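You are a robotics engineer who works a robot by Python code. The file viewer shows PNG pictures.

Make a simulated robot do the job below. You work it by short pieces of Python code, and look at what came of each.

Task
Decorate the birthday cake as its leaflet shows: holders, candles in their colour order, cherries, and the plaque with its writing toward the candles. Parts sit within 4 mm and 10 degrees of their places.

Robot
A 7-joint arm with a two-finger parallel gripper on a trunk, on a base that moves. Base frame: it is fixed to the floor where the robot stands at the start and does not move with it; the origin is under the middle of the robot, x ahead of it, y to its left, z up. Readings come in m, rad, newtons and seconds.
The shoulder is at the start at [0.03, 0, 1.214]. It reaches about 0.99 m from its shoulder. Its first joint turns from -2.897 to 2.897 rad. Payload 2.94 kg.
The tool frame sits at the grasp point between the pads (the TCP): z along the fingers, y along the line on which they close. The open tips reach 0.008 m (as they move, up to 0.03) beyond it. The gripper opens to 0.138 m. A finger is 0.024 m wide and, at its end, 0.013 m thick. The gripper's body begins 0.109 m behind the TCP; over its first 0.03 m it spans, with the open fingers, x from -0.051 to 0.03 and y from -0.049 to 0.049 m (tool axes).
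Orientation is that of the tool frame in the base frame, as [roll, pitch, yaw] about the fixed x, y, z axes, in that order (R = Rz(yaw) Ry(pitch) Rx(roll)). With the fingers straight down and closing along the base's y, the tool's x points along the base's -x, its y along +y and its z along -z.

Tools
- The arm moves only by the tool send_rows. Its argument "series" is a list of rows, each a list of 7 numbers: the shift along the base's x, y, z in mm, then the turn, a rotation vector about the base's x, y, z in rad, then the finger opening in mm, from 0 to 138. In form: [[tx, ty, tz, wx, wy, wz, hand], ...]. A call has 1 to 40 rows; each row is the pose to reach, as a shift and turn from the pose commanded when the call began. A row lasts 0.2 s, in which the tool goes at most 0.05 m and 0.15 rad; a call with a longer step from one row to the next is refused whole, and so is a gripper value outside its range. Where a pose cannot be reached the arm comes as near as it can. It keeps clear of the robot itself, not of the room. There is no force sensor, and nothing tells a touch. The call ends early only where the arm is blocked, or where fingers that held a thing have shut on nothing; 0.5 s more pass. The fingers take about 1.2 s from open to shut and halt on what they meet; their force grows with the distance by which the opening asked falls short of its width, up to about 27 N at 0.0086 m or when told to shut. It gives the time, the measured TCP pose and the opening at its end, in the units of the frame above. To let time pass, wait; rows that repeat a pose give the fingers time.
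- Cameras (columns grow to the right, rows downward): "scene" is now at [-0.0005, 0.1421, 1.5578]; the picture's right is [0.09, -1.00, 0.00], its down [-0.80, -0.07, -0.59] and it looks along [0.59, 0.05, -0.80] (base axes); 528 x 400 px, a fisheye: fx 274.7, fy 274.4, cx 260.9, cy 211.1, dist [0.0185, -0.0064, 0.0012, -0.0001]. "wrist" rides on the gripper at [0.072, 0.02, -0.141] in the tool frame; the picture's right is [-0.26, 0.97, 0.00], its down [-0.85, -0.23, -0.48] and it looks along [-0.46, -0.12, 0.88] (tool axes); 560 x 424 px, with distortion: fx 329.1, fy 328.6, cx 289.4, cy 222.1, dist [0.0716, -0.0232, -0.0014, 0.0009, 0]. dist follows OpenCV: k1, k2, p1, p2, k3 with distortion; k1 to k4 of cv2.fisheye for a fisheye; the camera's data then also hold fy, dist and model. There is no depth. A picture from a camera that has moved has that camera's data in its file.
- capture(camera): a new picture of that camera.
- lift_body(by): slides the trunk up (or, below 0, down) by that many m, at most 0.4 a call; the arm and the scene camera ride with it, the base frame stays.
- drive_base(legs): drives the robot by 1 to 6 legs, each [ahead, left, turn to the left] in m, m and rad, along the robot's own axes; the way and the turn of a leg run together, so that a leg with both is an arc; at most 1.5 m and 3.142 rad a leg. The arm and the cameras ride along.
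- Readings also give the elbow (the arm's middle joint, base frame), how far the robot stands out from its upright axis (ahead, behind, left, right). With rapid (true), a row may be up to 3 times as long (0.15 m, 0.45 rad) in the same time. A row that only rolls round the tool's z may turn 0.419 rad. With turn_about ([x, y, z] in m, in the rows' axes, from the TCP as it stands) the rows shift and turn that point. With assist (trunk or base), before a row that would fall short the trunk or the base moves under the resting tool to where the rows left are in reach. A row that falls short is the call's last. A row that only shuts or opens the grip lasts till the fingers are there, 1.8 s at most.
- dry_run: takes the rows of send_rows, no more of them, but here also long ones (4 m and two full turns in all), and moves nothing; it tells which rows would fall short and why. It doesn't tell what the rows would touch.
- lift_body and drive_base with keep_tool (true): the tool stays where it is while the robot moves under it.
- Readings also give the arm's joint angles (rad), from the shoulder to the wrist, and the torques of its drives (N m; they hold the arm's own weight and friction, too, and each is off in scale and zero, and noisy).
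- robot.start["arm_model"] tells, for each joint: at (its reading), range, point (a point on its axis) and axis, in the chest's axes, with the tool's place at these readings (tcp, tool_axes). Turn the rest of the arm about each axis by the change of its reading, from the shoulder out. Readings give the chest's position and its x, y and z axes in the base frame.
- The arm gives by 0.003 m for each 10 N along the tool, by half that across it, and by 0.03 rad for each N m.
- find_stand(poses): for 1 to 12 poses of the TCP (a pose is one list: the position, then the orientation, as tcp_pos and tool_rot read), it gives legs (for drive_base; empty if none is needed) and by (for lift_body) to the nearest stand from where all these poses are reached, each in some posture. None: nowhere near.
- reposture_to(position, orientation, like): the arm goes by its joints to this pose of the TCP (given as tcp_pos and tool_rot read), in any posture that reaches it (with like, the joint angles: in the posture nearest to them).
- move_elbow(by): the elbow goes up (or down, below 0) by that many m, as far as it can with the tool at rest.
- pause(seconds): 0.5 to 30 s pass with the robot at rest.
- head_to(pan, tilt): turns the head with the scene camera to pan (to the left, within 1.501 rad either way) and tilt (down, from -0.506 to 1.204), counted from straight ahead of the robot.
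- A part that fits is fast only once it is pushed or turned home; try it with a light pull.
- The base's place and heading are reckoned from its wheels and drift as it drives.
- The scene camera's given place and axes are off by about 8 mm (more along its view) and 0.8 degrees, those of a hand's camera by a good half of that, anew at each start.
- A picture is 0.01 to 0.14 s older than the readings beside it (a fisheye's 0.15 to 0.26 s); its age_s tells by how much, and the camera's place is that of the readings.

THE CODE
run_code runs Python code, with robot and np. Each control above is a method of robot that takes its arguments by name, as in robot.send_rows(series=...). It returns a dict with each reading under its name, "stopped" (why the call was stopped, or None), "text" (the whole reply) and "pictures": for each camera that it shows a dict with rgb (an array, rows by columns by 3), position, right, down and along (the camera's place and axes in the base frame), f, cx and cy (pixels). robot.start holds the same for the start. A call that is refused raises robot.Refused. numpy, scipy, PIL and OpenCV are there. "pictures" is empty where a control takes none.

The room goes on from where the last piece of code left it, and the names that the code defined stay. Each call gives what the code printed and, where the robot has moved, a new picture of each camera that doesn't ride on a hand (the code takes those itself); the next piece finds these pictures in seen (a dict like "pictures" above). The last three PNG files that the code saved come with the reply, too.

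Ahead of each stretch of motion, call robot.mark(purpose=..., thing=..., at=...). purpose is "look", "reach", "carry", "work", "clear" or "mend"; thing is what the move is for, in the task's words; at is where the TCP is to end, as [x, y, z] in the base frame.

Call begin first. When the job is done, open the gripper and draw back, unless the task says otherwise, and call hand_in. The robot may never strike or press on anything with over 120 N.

Request:
begin()

```text
The code runs in /workdir/runs/start0.
t: 0.0
tcp_pos: [0.3991, 0.0736, 1.1841]
tool_rot: [-3.14, 0.001, -3.141]
finger_gap: 0.138
joint angles: [0.25, 0.033, 0.456, 1.977, -0.016, 1.134, 0.213]
joint torques: [0.32, -9.82, 0.26, -7.71, -0.13, 0.01, 0.01]
elbow: [0.0739, 0.0039, 1.5724]
trunk travel left (down, up): [-0.434, 0.02]
robot x, y, heading: [-0.0018, 0.0002, 0.002]
stands out: [0.45, 0.283, 0.283, 0.283]
chest position: [-0.0005, 0.0002, 1.2142]
chest axes: [[1.0, 0.0, 0.0], [0.0, 1.0, 0.0], [0.0, 0.0, 1.0]]
head pan, tilt: [0.089, 0.934]
at 0 s; pictures: scene
```

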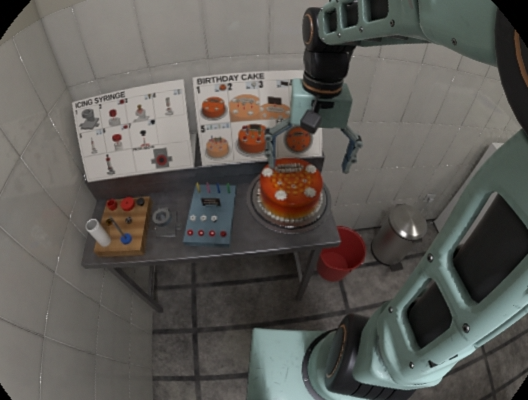

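```python
from PIL import Image
import cv2, json
print(robot.start.keys())
print(robot.start['arm_model'])
r=robot.capture(camera='scene'); s=r['pictures']['scene']
print({k:v for k,v in s.items() if k!='rgb'})
Image.fromarray(s['rgb']).crop((60,50,380,290)).resize((1600,1200),Image.BICUBIC).save('s.png')
r=robot.capture(camera='wrist'); w=r['pictures']['wrist']
print({k:v for k,v in w.items() if k!='rgb'})
Image.fromarray(w['rgb']).resize((1400,1060),Image.BICUBIC).save('w.png')
print(r['text'])
```

```text
dict_keys(['stopped', 'text', 't', 'tcp_pos', 'tool_rot', 'finger_gap', 'joint angles', 'joint torques', 'elbow', 'trunk travel left (down, up)', 'robot x, y, heading', 'stands out', 'chest position', 'chest axes', 'head pan, tilt', 'pictures', 'arm_model'])
{'at': [0.24888, 0.03281, 0.45571, 1.97781, -0.01588, 1.13464, 0.21328], 'range': [[-2.86234, 2.86234], [-1.46608, 2.05949], [-2.56563, 2.56563], [0.03491, 2.56563], [-2.86234, 2.86234], [-2.00713, 2.00713], [-3.00197, 3.00197]], 'point': [[0.03, 0.0, -0.14], [0.03, 0.0, 0.0], [0.0334, -0.0009, 0.1079], [0.0749, 0.0041, 0.3588], [0.1883, 0.0281, 0.3425], [0.3992, 0.0738, 0.2419], [0.3991, 0.0738, 0.1719]], 'axis': [[0.0, 0.0, -1.0], [0.2463, 0.9692, 0.0], [0.0317, -0.0081, 0.9995], [-0.2051, 0.9786, 0.0144], [0.8858, 0.1919, -0.4226], [-0.2117, 0.9773, 0.0], [-0.0001, 0.0, -1.0]], 'slides': [False, False, False, False, False, False, False], 'tcp': [0.3991, 0.0738, -0.0301], 'tool_axes': [[-1.0, -0.0001, 0.0001], [-0.0001, 1.0, 0.0], [-0.0001, 0.0, -1.0]]}
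{'position': array([-5.0000e-04,  1.4210e-01,  1.5578e+00]), 'right': array([ 0.0896, -0.996 ,  0.    ]), 'down': array([-0.8011, -0.0721, -0.5942]), 'along': array([ 0.5918,  0.0532, -0.8044]), 'f': 274.7, 'cx': 260.9, 'cy': 211.1, 'fy': 274.4, 'dist': array([ 0.0185, -0.0064,  0.0012, -0.0001]), 'model': 'fisheye', 'age_s': 0.204}
{'position': array([0.3279, 0.093 , 1.3254]), 'right': array([2.610e-01, 9.653e-01, 4.000e-04]), 'down': array([ 0.8491, -0.2299,  0.4755]), 'along': array([ 0.4591, -0.1238, -0.8797]), 'f': 329.1, 'cx': 289.4, 'cy': 222.1, 'fy': 328.6, 'dist': array([ 0.0716, -0.0232, -0.0014,  0.0009,  0.    ]), 'model': 'radial', 'age_s': 0.037}
taken
at 0 s; pictures: s.png, w.png
```

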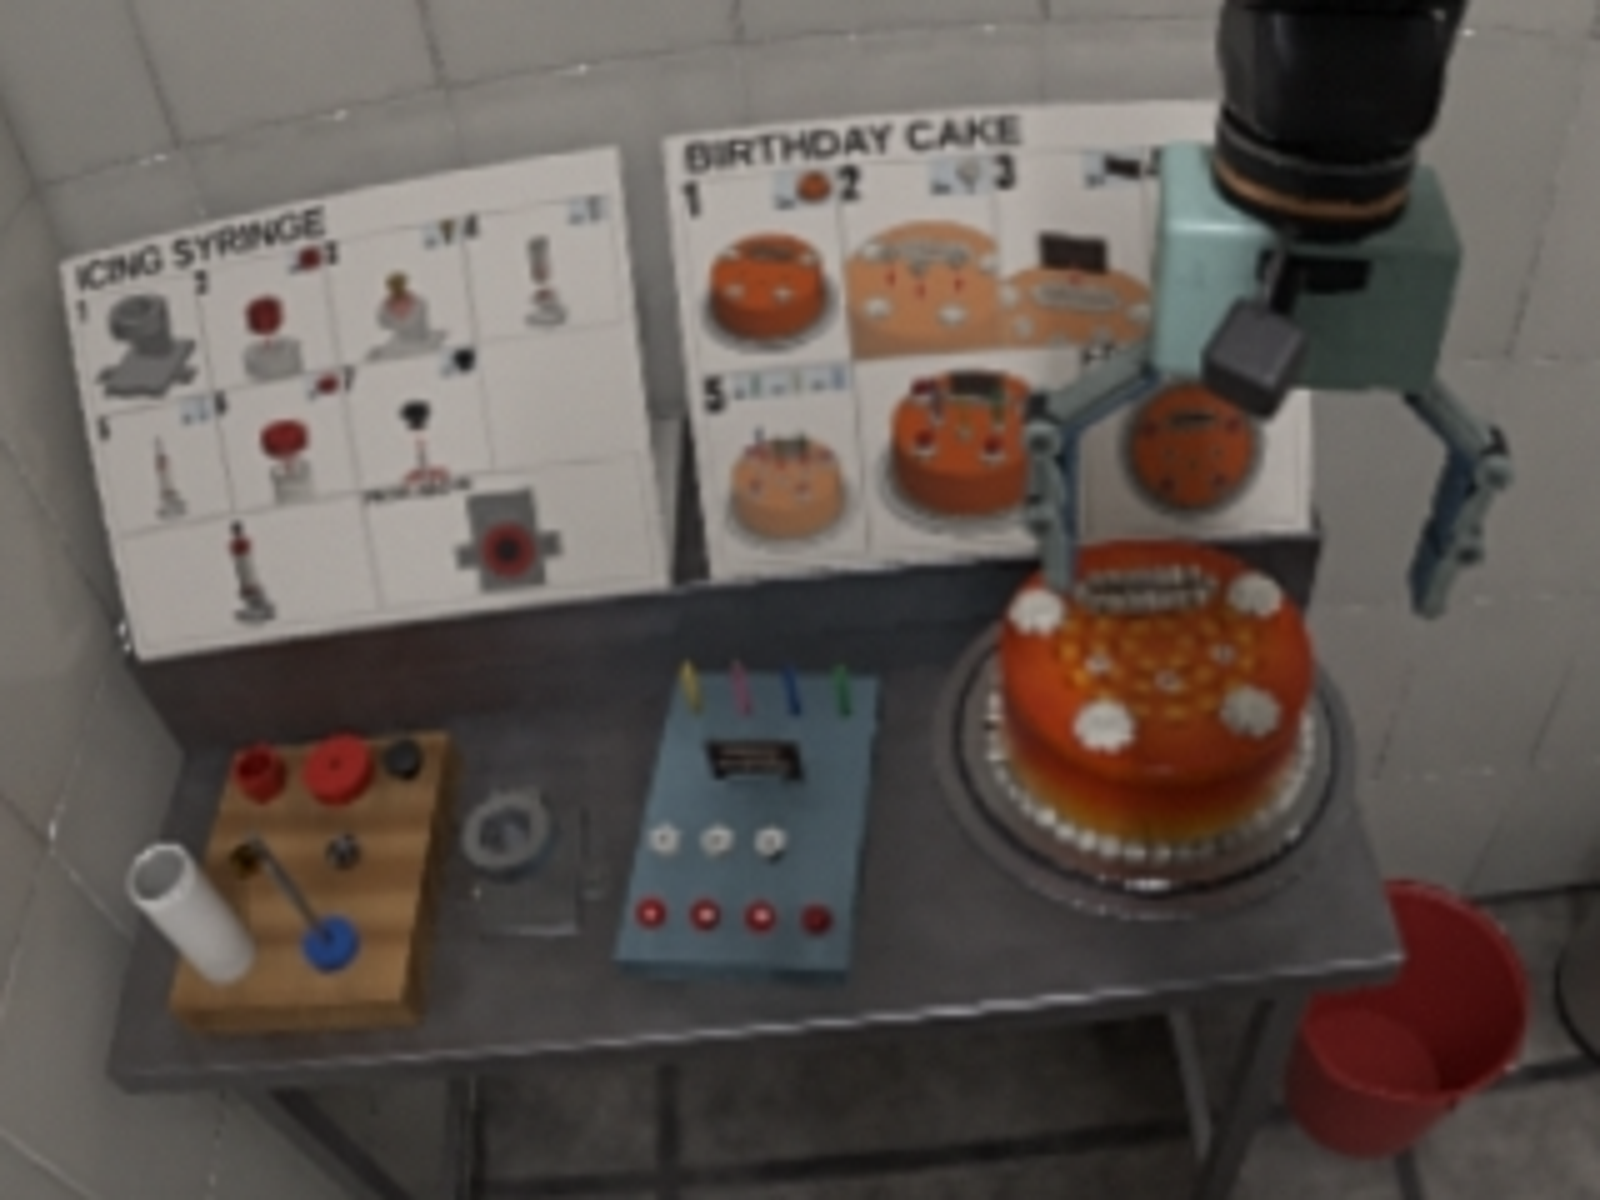

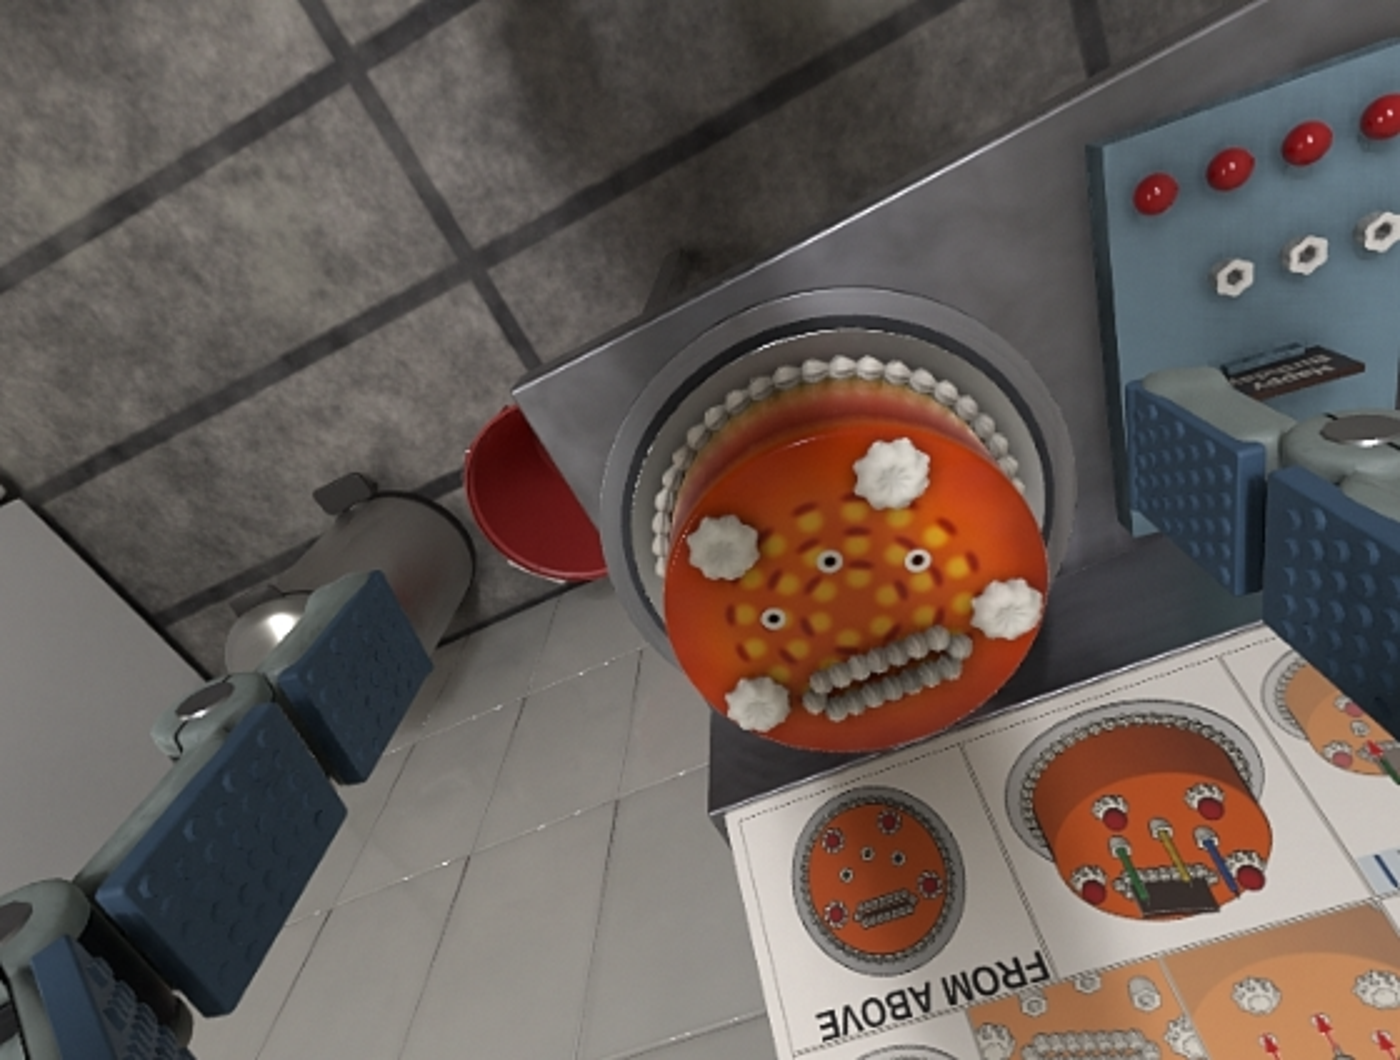

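```python
from scipy.spatial.transform import Rotation as Rot
def K(c): return np.array([[c['f'],0,c['cx']],[0,c['fy'],c['cy']],[0,0,1.]])
def RC(c):
    M=np.stack([c['right'],c['down'],c['along']],1); u,_,v=np.linalg.svd(M); return u@v
def ray(c,uv):
    p=np.array(uv,float).reshape(-1,1,2)
    if c['model']=='fisheye': n=cv2.fisheye.undistortPoints(p,K(c),np.array(c['dist']))
    else: n=cv2.undistortPoints(p,K(c),np.array(c['dist']))
    n=n.reshape(-1,2); d=np.c_[n,np.ones(len(n))]@RC(c).T
    d/=np.linalg.norm(d,axis=1)[:,None]
    return d if len(d)>1 else d[0]
def proj(c,P):
    P=np.array(P,float); sh=P.shape[:-1]
    q=(P.reshape(-1,3)-c['position'])@RC(c)
    z=np.zeros(3)
    if c['model']=='fisheye': u=cv2.fisheye.projectPoints(q.reshape(-1,1,3),z,z,K(c),np.array(c['dist']))[0]
    else: u=cv2.projectPoints(q.reshape(-1,1,3),z,z,K(c),np.array(c['dist']))[0]
    return u.reshape(*sh,2)
def onz(c,uv,z):
    d=ray(c,uv); return c['position']+d*((z-c['position'][2])/d[...,2])[...,None]
def tri(obs):
    A=np.zeros((3,3));b=np.zeros(3)
    for c,uv in obs:
        d=ray(c,uv);M=np.eye(3)-np.outer(d,d);A+=M;b+=M@c['position']
    P=np.linalg.solve(A,b)
    return P,[np.round(proj(c,P)-uv,1) for c,uv in obs]
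def crop(c,box,sc,name,grid=10,rot=False):
    from PIL import ImageDraw
    im=Image.fromarray(c['rgb']).crop(box).resize(((box[2]-box[0])*sc,(box[3]-box[1])*sc),Image.BICUBIC)
    if rot: im=im.rotate(180)
    elif grid:
        d=ImageDraw.Draw(im)
        for x in range((box[0]//grid+1)*grid,box[2],grid):
            X=(x-box[0]+.5)*sc; d.line([(X,0),(X,8)],fill=(0,255,0)); d.text((X+2,8),str(x),fill=(0,255,0))
            for y in range((box[1]//grid+1)*grid,box[3],grid):
                Y=(y-box[1]+.5)*sc; d.point([(X,Y),(X+1,Y),(X,Y+1),(X-1,Y),(X,Y-1)],fill=(0,255,0))
        for y in range((box[1]//grid+1)*grid,box[3],grid):
            Y=(y-box[1]+.5)*sc; d.line([(0,Y),(8,Y)],fill=(0,255,0)); d.text((10,Y-5),str(y),fill=(0,255,0))
    im.save(name)
def cap(cam,n=6):
    L=[robot.capture(camera=cam)['pictures'][cam] for i in range(n)]
    c=dict(L[-1]); c['rgb']=np.clip(np.mean([l['rgb'].astype(float) for l in L],0)+.5,0,255).astype(np.uint8); return c
np.set_printoptions(precision=4,suppress=True)
S0=cap('scene',10); W0=cap('wrist',10)
crop(W0,(280,240,560,424),6,'a.png',rot=True)
crop(W0,(250,130,440,310),7,'b.png')
crop(S0,(170,140,340,255),9,'c.png')
```

```text
at 0 s; pictures: a.png, b.png, c.png
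```

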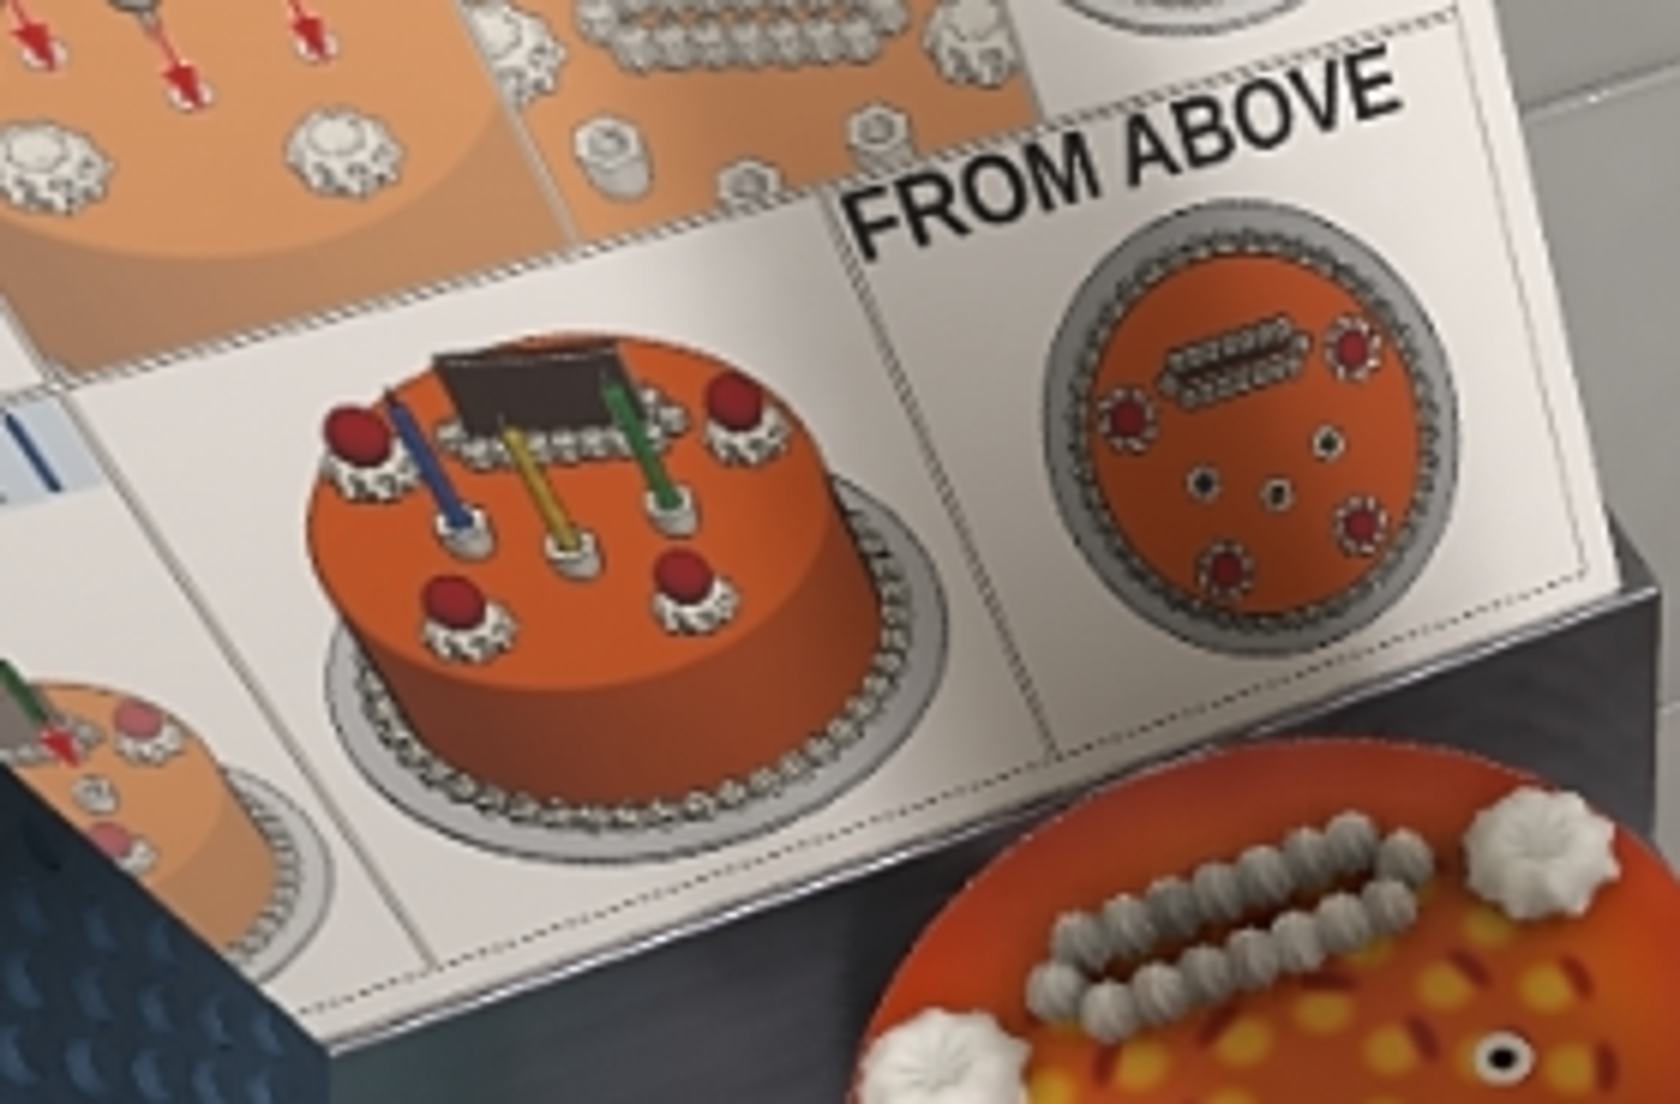

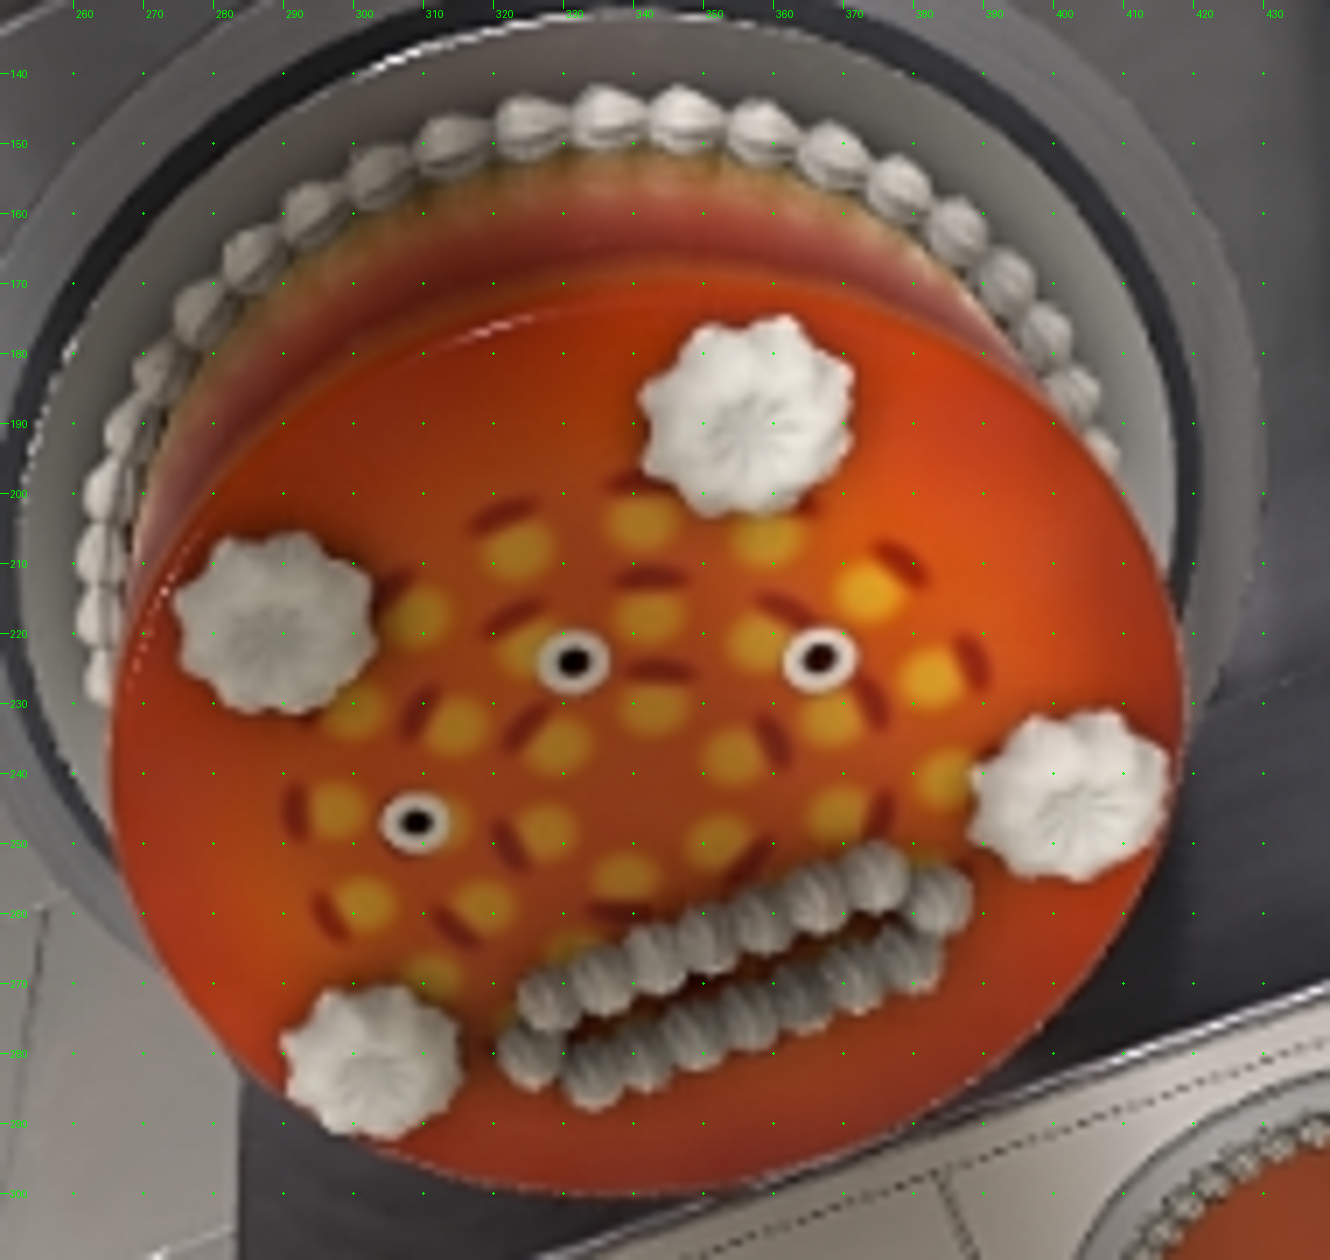

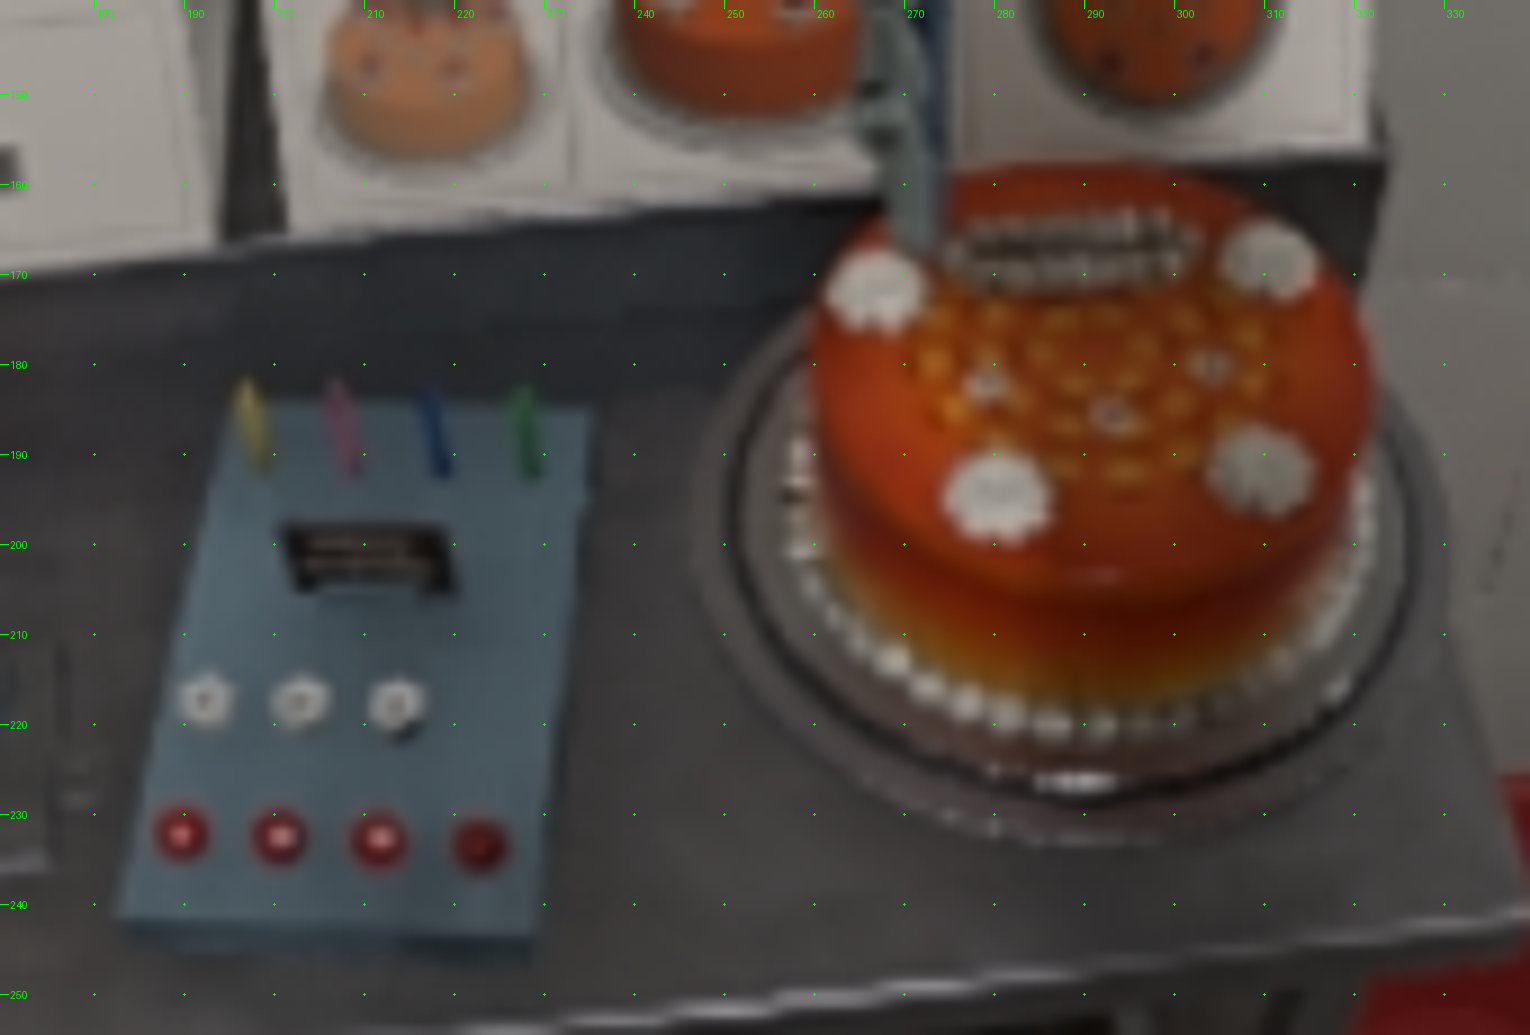

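```python
crop(W0,(420,10,560,220),6,'a.png')
for n,s,w in [('hL',(279.2,182.2),(366.7,223.6)),('hM',(293,185.7),(331.5,224)),('hR',(304.1,180.1),(309,247)),
 ('rFL',(280.3,193.5),(356.5,191)),('rFR',(310,190.7),(288,221)),('rBL',(267,170.7),(403,245)),('rBR',(311,167.5),(302.3,283.5)),
 ('ch4',(222.8,233.5),(462,77)),('ch3',(211.5,233),(492,67)),('ch2',(200.5,232.6),(522.5,57)),('ho3',(213.5,217.7),(493.5,110.5)),('ho2',(202.8,217.5),(522.5,101.8)),
 ('trayFR',(228.8,243.5),(441,59)),('tabFR',(340,241),(206,156))]:
    print(n,*tri([(S0,s),(W0,w)]))
crop(S0,(185,65,330,170),10,'c.png',grid=0)
```

```text
hL [0.5438 0.1359 0.9654] [array([0.5, 0.3]), array([1.4, 0.3])]
hM [0.5305 0.0947 0.9695] [array([0.8, 0.3]), array([2.1, 0. ])]
hR [0.5535 0.0615 0.9727] [array([1.2, 0.2]), array([ 2.7, -0.4])]
rFL [0.4923 0.1305 0.9754] [array([0.7, 0.3]), array([1.9, 0.2])]
rFR [0.5037 0.0472 0.9849] [array([1.2, 0. ]), array([ 2.7, -0.7])]
rBL [0.5872 0.1753 0.9655] [array([0.4, 0.4]), array([1.2, 0.6])]
rBR [0.6001 0.0407 0.982 ] [array([ 1.2, -0. ]), array([ 2.7, -0.8])]
ch4 [0.4285 0.2986 0.8457] [array([-0.2, -0.2]), array([-0.7, -0.2])]
ch3 [0.4267 0.3341 0.8464] [array([-0.3, -0.3]), array([-1. , -0.3])]
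ch2 [0.4254 0.3695 0.8458] [array([-0.4, -0.4]), array([-1.4, -0.4])]
ho3 [0.4827 0.3377 0.8479] [array([-0.1, -0.2]), array([-0.5, -0.2])]
ho2 [0.4817 0.3736 0.8466] [array([-0.2, -0.3]), array([-1. , -0.4])]
trayFR [0.401  0.2768 0.8358] [array([-0.3, -0.2]), array([-0.9, -0.2])]
tabFR [ 0.4415 -0.0687  0.8298] [array([ 0.4, -0.1]), array([ 0.8, -0.4])]
at 0 s; pictures: a.png, c.png
```

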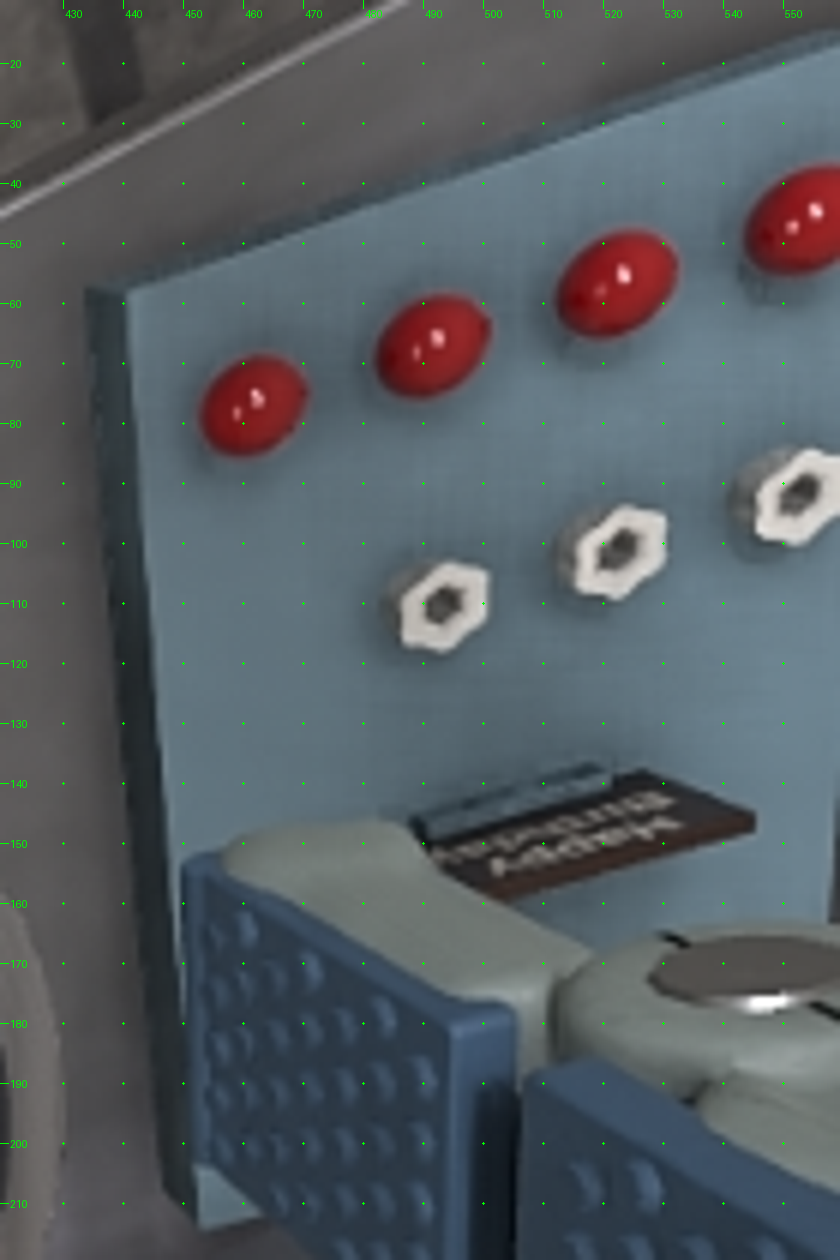

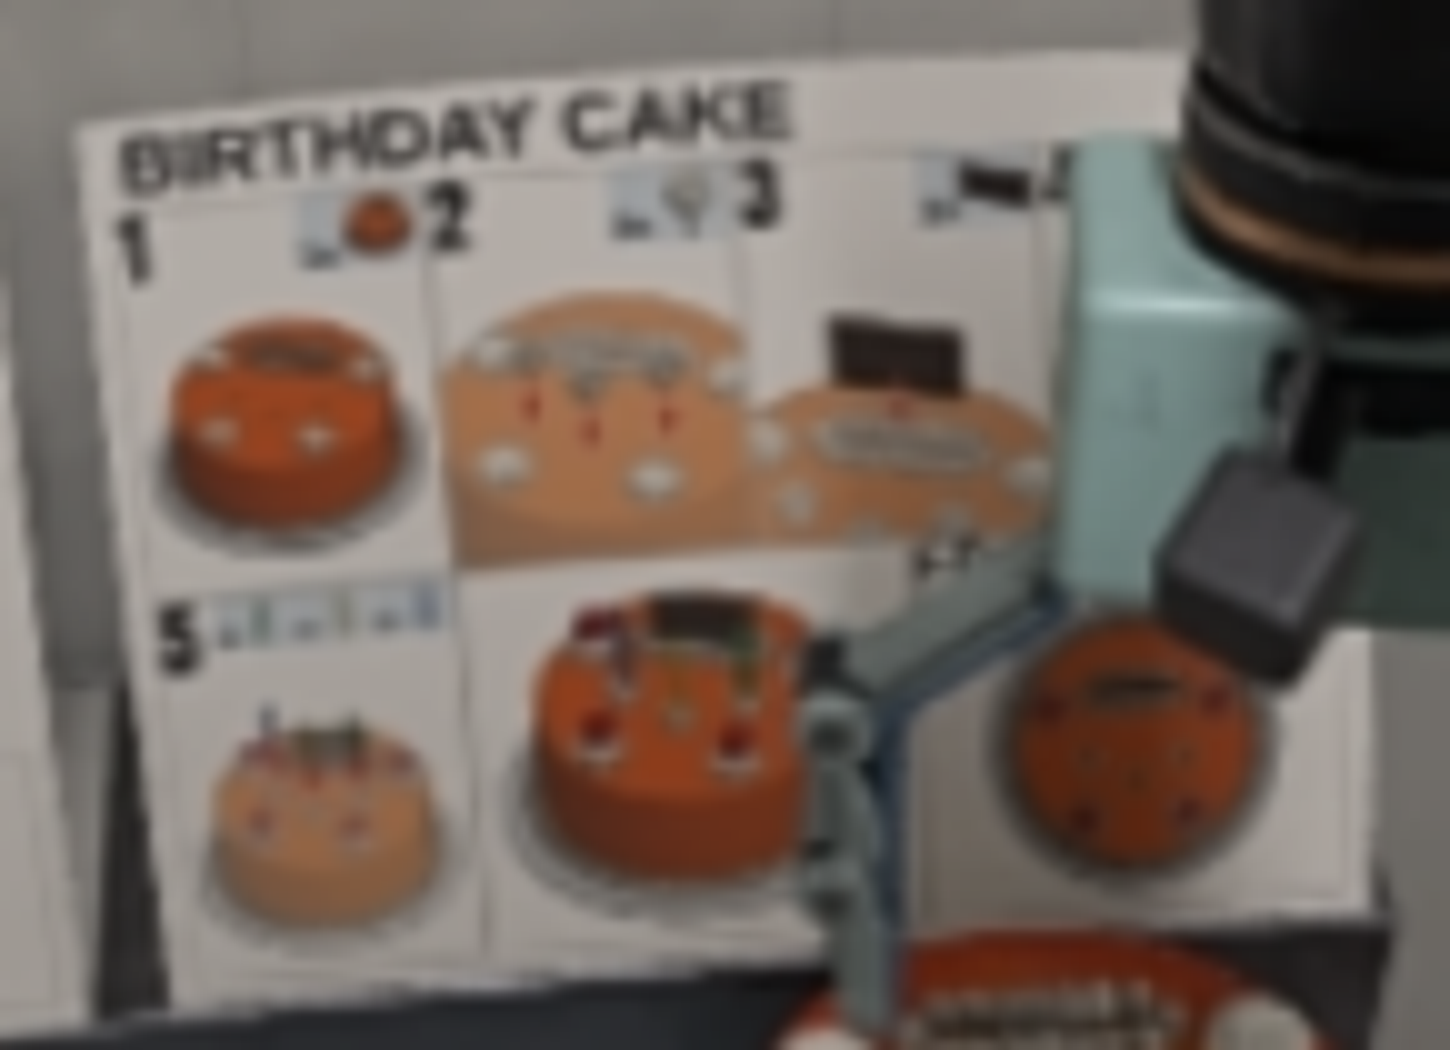

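```python
for n,s,z in [('yel',(199,191.5),.836),('pink',(208.7,192),.836),('blue',(218.5,192.3),.836),('green',(228.6,192.5),.836),('plL',(202.5,205),.836),('plR',(220,205.3),.836),('ho1',(192.3,217.3),.848),('ch1',(189.6,232.2),.846),('trFL',(182.5,241.3),.836),('trBL',(195,184),.836),('trBR',(235.5,185),.836),('tabFL',(83,266),.825),('stand',(161,216),.86)]:
    print(n,onz(S0,s,z))
R0=np.array([[-1,0,0],[0,1,0],[0,0,-1.]])
def Rt(yaw): return Rot.from_euler('z',yaw).as_matrix()@R0
def eul(R): return Rot.from_matrix(R).as_euler('xyz')
for yaw in (-np.pi/2+.05,np.pi/2+.05):
    print('cam',Rt(yaw)@[.072,.02,-.141])
    for P in [(0.585,0.415,0.89),(0.585,0.415,1.05),(0.425,0.405,0.86),(0.6,0.04,1.02),(0.49,0.13,1.02)]:
        d=(np.array(P)-robot.start['tcp_pos'])*1000
        print(P,robot.dry_run(series=[[*d,0,0,yaw,40]])['text'])
print(robot.find_stand(poses=[[0.585,0.415,0.89,*eul(Rt(-1.52))],[0.6,0.04,1.02,*eul(Rt(-1.52))]])['text'])
```

```text
yel [0.5964 0.4142 0.836 ]
pink [0.5969 0.3788 0.836 ]
blue [0.5983 0.3438 0.836 ]
green [0.6003 0.3083 0.836 ]
plL [0.5384 0.3882 0.836 ]
plR [0.5423 0.3282 0.836 ]
ho1 [0.4771 0.407  0.848 ]
ch1 [0.4218 0.4032 0.846 ]
trFL [0.3924 0.422  0.836 ]
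trBL [0.6304 0.4375 0.836 ]
trBR [0.6369 0.2896 0.836 ]
tabFL [0.2595 0.759  0.825 ]
stand [0.464  0.5101 0.86  ]
cam [0.0164 0.0729 0.141 ]
(0.585, 0.415, 0.89) every row is in reach
(0.585, 0.415, 1.05) every row is in reach
(0.425, 0.405, 0.86) every row is in reach
(0.6, 0.04, 1.02) every row is in reach
(0.49, 0.13, 1.02) every row is in reach
cam [-0.0164 -0.0729  0.141 ]
(0.585, 0.415, 0.89) every row is in reach
(0.585, 0.415, 1.05) every row is in reach
(0.425, 0.405, 0.86) every row is in reach
(0.6, 0.04, 1.02) every row is in reach
(0.49, 0.13, 1.02) every row is in reach
legs: [[0.075, 0.15, 0.0]]
by: 0.0
at 0 s; pictures: scene
```

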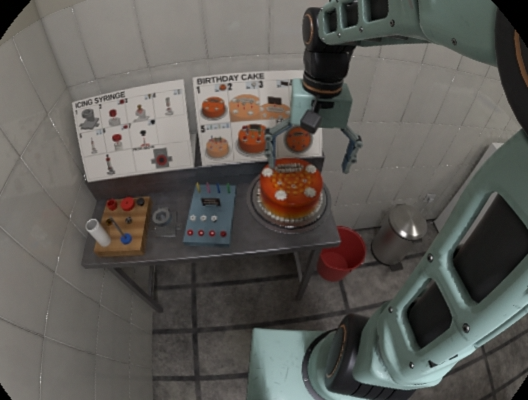

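```python
robot.mark(purpose='reach',thing='holder',at=[0.40,0.224,1.184])
r=robot.drive_base(legs=[[0,0.15,0]])
print(r['text'])
ST=r
V={}
def snap(name,n=6):
    c=cap('wrist',n); c['tcp']=np.array(ST['tcp_pos']); c['R']=Rot.from_euler('xyz',ST['tool_rot']).as_matrix(); c['gap']=ST['finger_gap']; V[name]=c
    Image.fromarray(c['rgb']).resize((1680,1272),Image.BICUBIC).save('w.png'); return c
c=snap('a1'); print(c['position'],c['along'])
```

```text
t: 2.1
tcp_pos: [0.3988, 0.2256, 1.1835]
tool_rot: [-3.141, -0.001, -3.135]
finger_gap: 0.138
joint angles: [0.25, 0.033, 0.456, 1.977, -0.016, 1.134, 0.213]
joint torques: [0.64, -10.08, 0.16, -7.48, 0.03, -0.08, -0.04]
elbow: [0.0747, 0.1544, 1.5744]
trunk travel left (down, up): [-0.434, 0.02]
robot x, y, heading: [-0.0022, 0.148, 0.01]
stands out: [0.45, 0.283, 0.283, 0.283]
chest position: [0.0012, 0.1487, 1.2149]
chest axes: [[1.0, 0.0046, 0.0], [-0.0046, 1.0, 0.0004], [0.0, -0.0004, 1.0]]
head pan, tilt: [0.089, 0.934]
[0.3272 0.2443 1.3248] [ 0.4598 -0.1234 -0.8794]
at 2 s; pictures: scene, w.png
```

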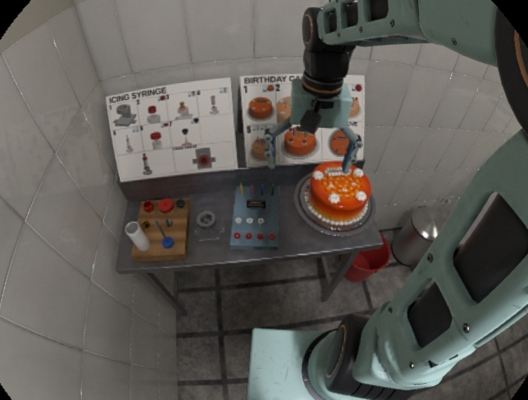

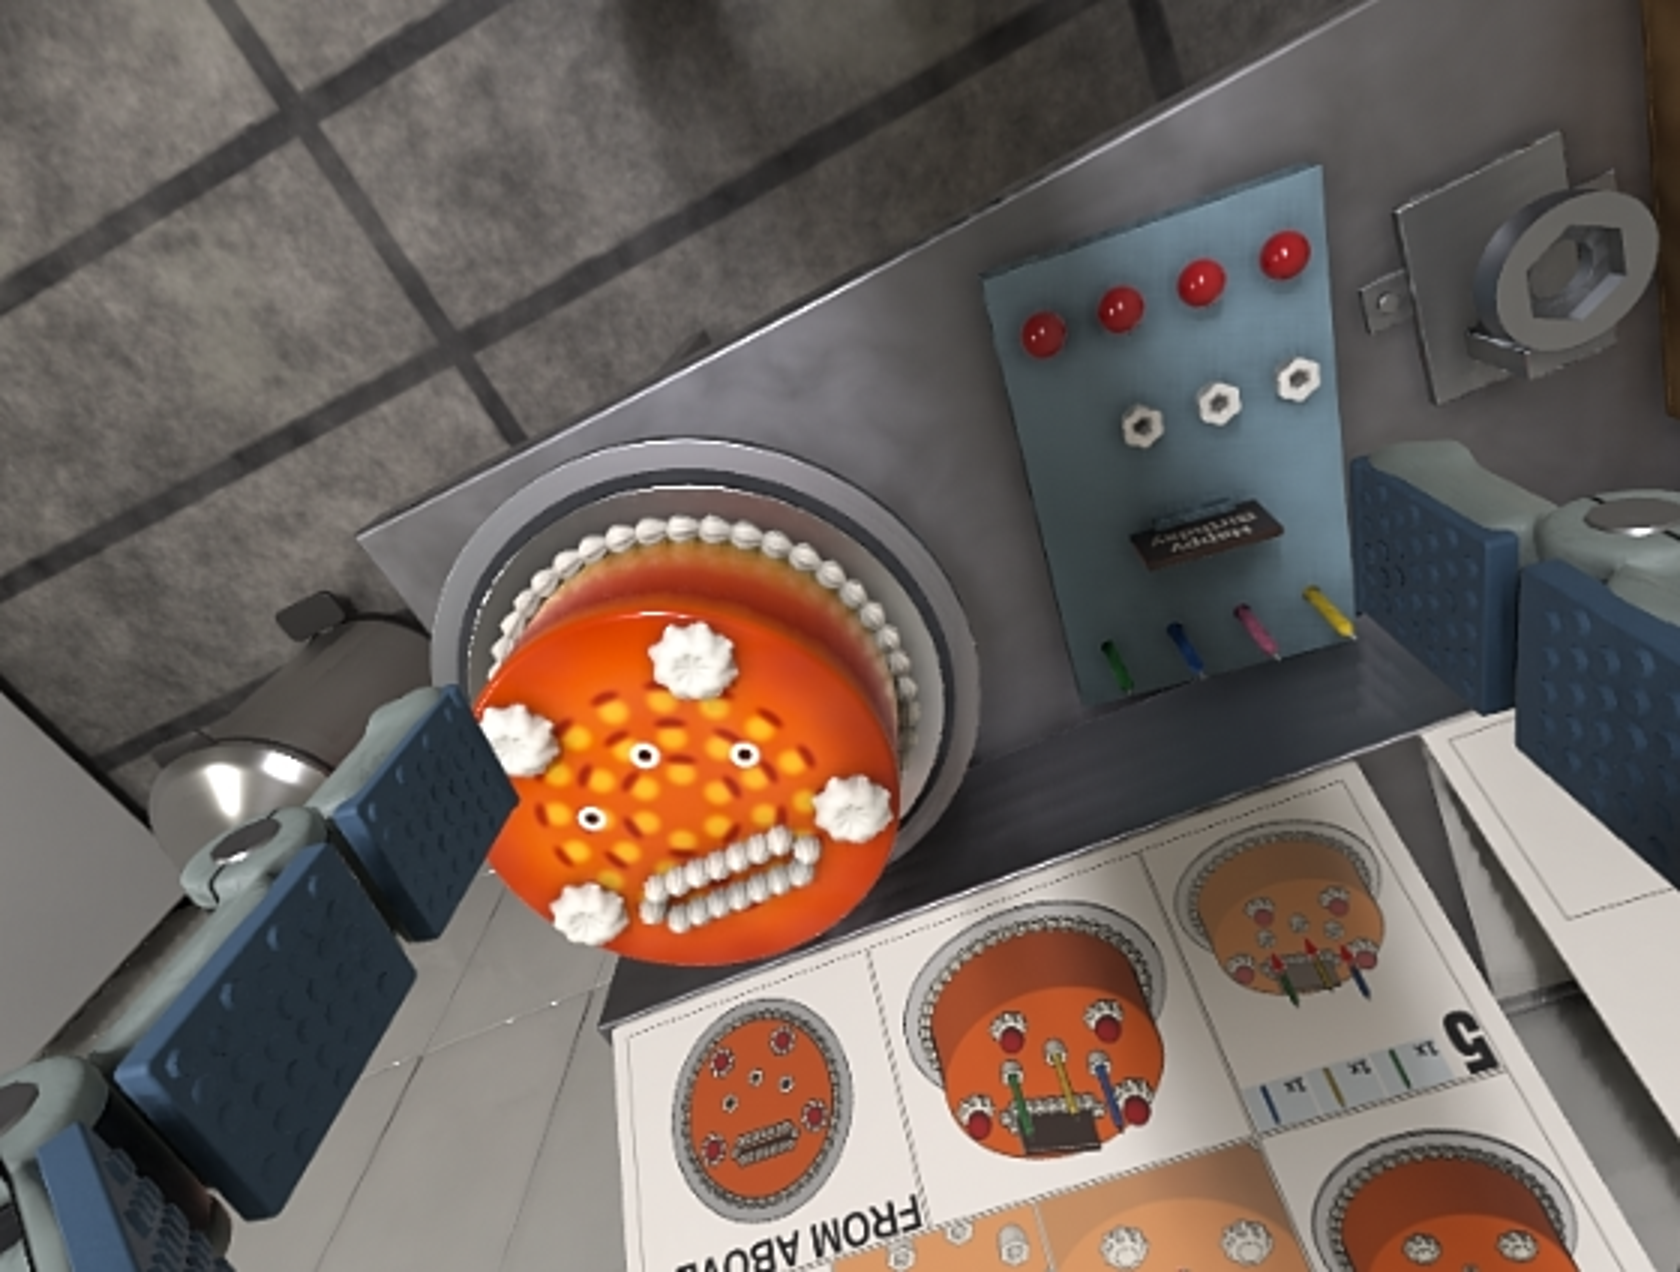

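```python
S1=cap('scene',10)
CP=np.array([0.3988,0.2256,1.1838]); CR=Rt(0.003); CG=138.
V['a1'].update(cp=CP.copy(),cr=CR.copy(),q=np.array(ST['joint angles']),chest=np.array(ST['chest position']),trunk=ST['trunk travel left (down, up)'])
def snap(name,n=6):
    c=cap('wrist',n); c['tcp']=np.array(ST['tcp_pos']); c['R']=Rot.from_euler('xyz',ST['tool_rot']).as_matrix(); c['gap']=ST['finger_gap']; V[name]=c
    c.update(cp=CP.copy(),cr=CR.copy(),q=np.array(ST['joint angles']),chest=np.array(ST['chest position']),trunk=ST['trunk travel left (down, up)'],tq=np.array(ST['joint torques']))
    Image.fromarray(c['rgb']).resize((1680,1272),Image.BICUBIC).save('w.png'); return c
def send(poses,verbose=True):
    global CP,CR,CG,ST
    rows=[[*map(float,(np.array(p)-CP)*1000),*map(float,Rot.from_matrix(R@CR.T).as_rotvec()),float(g)] for p,R,g in poses]
    ST=robot.send_rows(series=rows)
    CP=np.array(poses[-1][0],float);CR=poses[-1][1];CG=poses[-1][2]
    Rm=Rot.from_euler('xyz',ST['tool_rot']).as_matrix()
    if verbose: print('rows',len(rows),'t',ST['t'],'cmd',CP,'err mm',np.round((ST['tcp_pos']-CP)*1000,1),'rot err',Rot.from_matrix(Rm@CR.T).as_rotvec(),'gap',ST['finger_gap'],'trunk',ST['trunk travel left (down, up)'],'\n  q',ST['joint angles'],'tq',ST['joint torques'])
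    if ST['stopped']: print('STOPPED',ST['text'])
    return ST
def plan(pts,R=None,g=None,v=0.2,acc=0.45,rad=0.04,rspan=(0,1),gspan=(0,1),vend=None):
    P=[CP.copy()]+[np.array(p,float) for p in pts]
    R=CR if R is None else R; g=CG if g is None else g
    D=[P[0]]
    rads=rad if np.ndim(rad) else [rad]*len(P)
    for i in range(1,len(P)-1):
        a=P[i-1]-P[i];b=P[i+1]-P[i];la=np.linalg.norm(a);lb=np.linalg.norm(b)
        A=P[i]+a/la*min(rads[i-1],la*(1 if i==1 else .5));B=P[i]+b/lb*min(rads[i-1],lb*(1 if i==len(P)-2 else .5))
        for t in np.linspace(0,1,20): D.append((1-t)**2*A+2*t*(1-t)*P[i]+t*t*B)
    D.append(P[-1]);D=np.array(D)
    s=np.r_[0,np.cumsum(np.linalg.norm(np.diff(D,axis=0),axis=1)+1e-9)];L=s[-1]
    w=Rot.from_matrix(R@CR.T).as_rotvec()
    T=L/v+v/acc if L>v*v/acc else 2*np.sqrt(L/acc)
    fa=min(.5,(v/acc)/T)
    n=max(1,int(np.ceil(T/.2)))
    while True:
        t=np.arange(1,n+1)/n; vm=1/(1-fa)
        u=np.where(t<fa,vm*t*t/(2*fa),np.where(t>1-fa,1-vm*(1-t)**2/(2*fa),vm*(t-fa/2)))
        ur=np.clip((u-rspan[0])/(rspan[1]-rspan[0]),0,1)
        if np.max(np.diff(np.r_[0,ur]))*np.linalg.norm(w)<0.145 and np.max(np.diff(np.r_[0,u]))*L<0.049: break
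        n+=1
    ug=np.clip((u-gspan[0])/(gspan[1]-gspan[0]),0,1)
    return [(np.array([np.interp(u[i]*L,s,D[:,k]) for k in range(3)]),Rot.from_rotvec(w*ur[i]).as_matrix()@CR,CG+(g-CG)*ug[i]) for i in range(n)]
def go(*a,**k): return send(plan(*a,**k))
robot.mark(purpose='reach',thing='holder',at=[0.483,0.338,0.87])
go([(0.45,0.285,1.10)],R=Rt(-0.8),g=70)
c=snap('a2')
```

```text
rows 10 t 4.7 cmd [0.45  0.285 1.1  ] err mm [1.3 0.4 1.3] rot err [-0.0025  0.0026 -0.0016] gap 0.069 trunk [-0.434, 0.02] 
  q [0.024, 0.316, 0.393, 1.894, -0.147, 0.962, 1.241] tq [0.37, -13.51, 1.03, -7.06, -0.05, 0.08, -0.01]
at 5 s; pictures: scene, w.png
```

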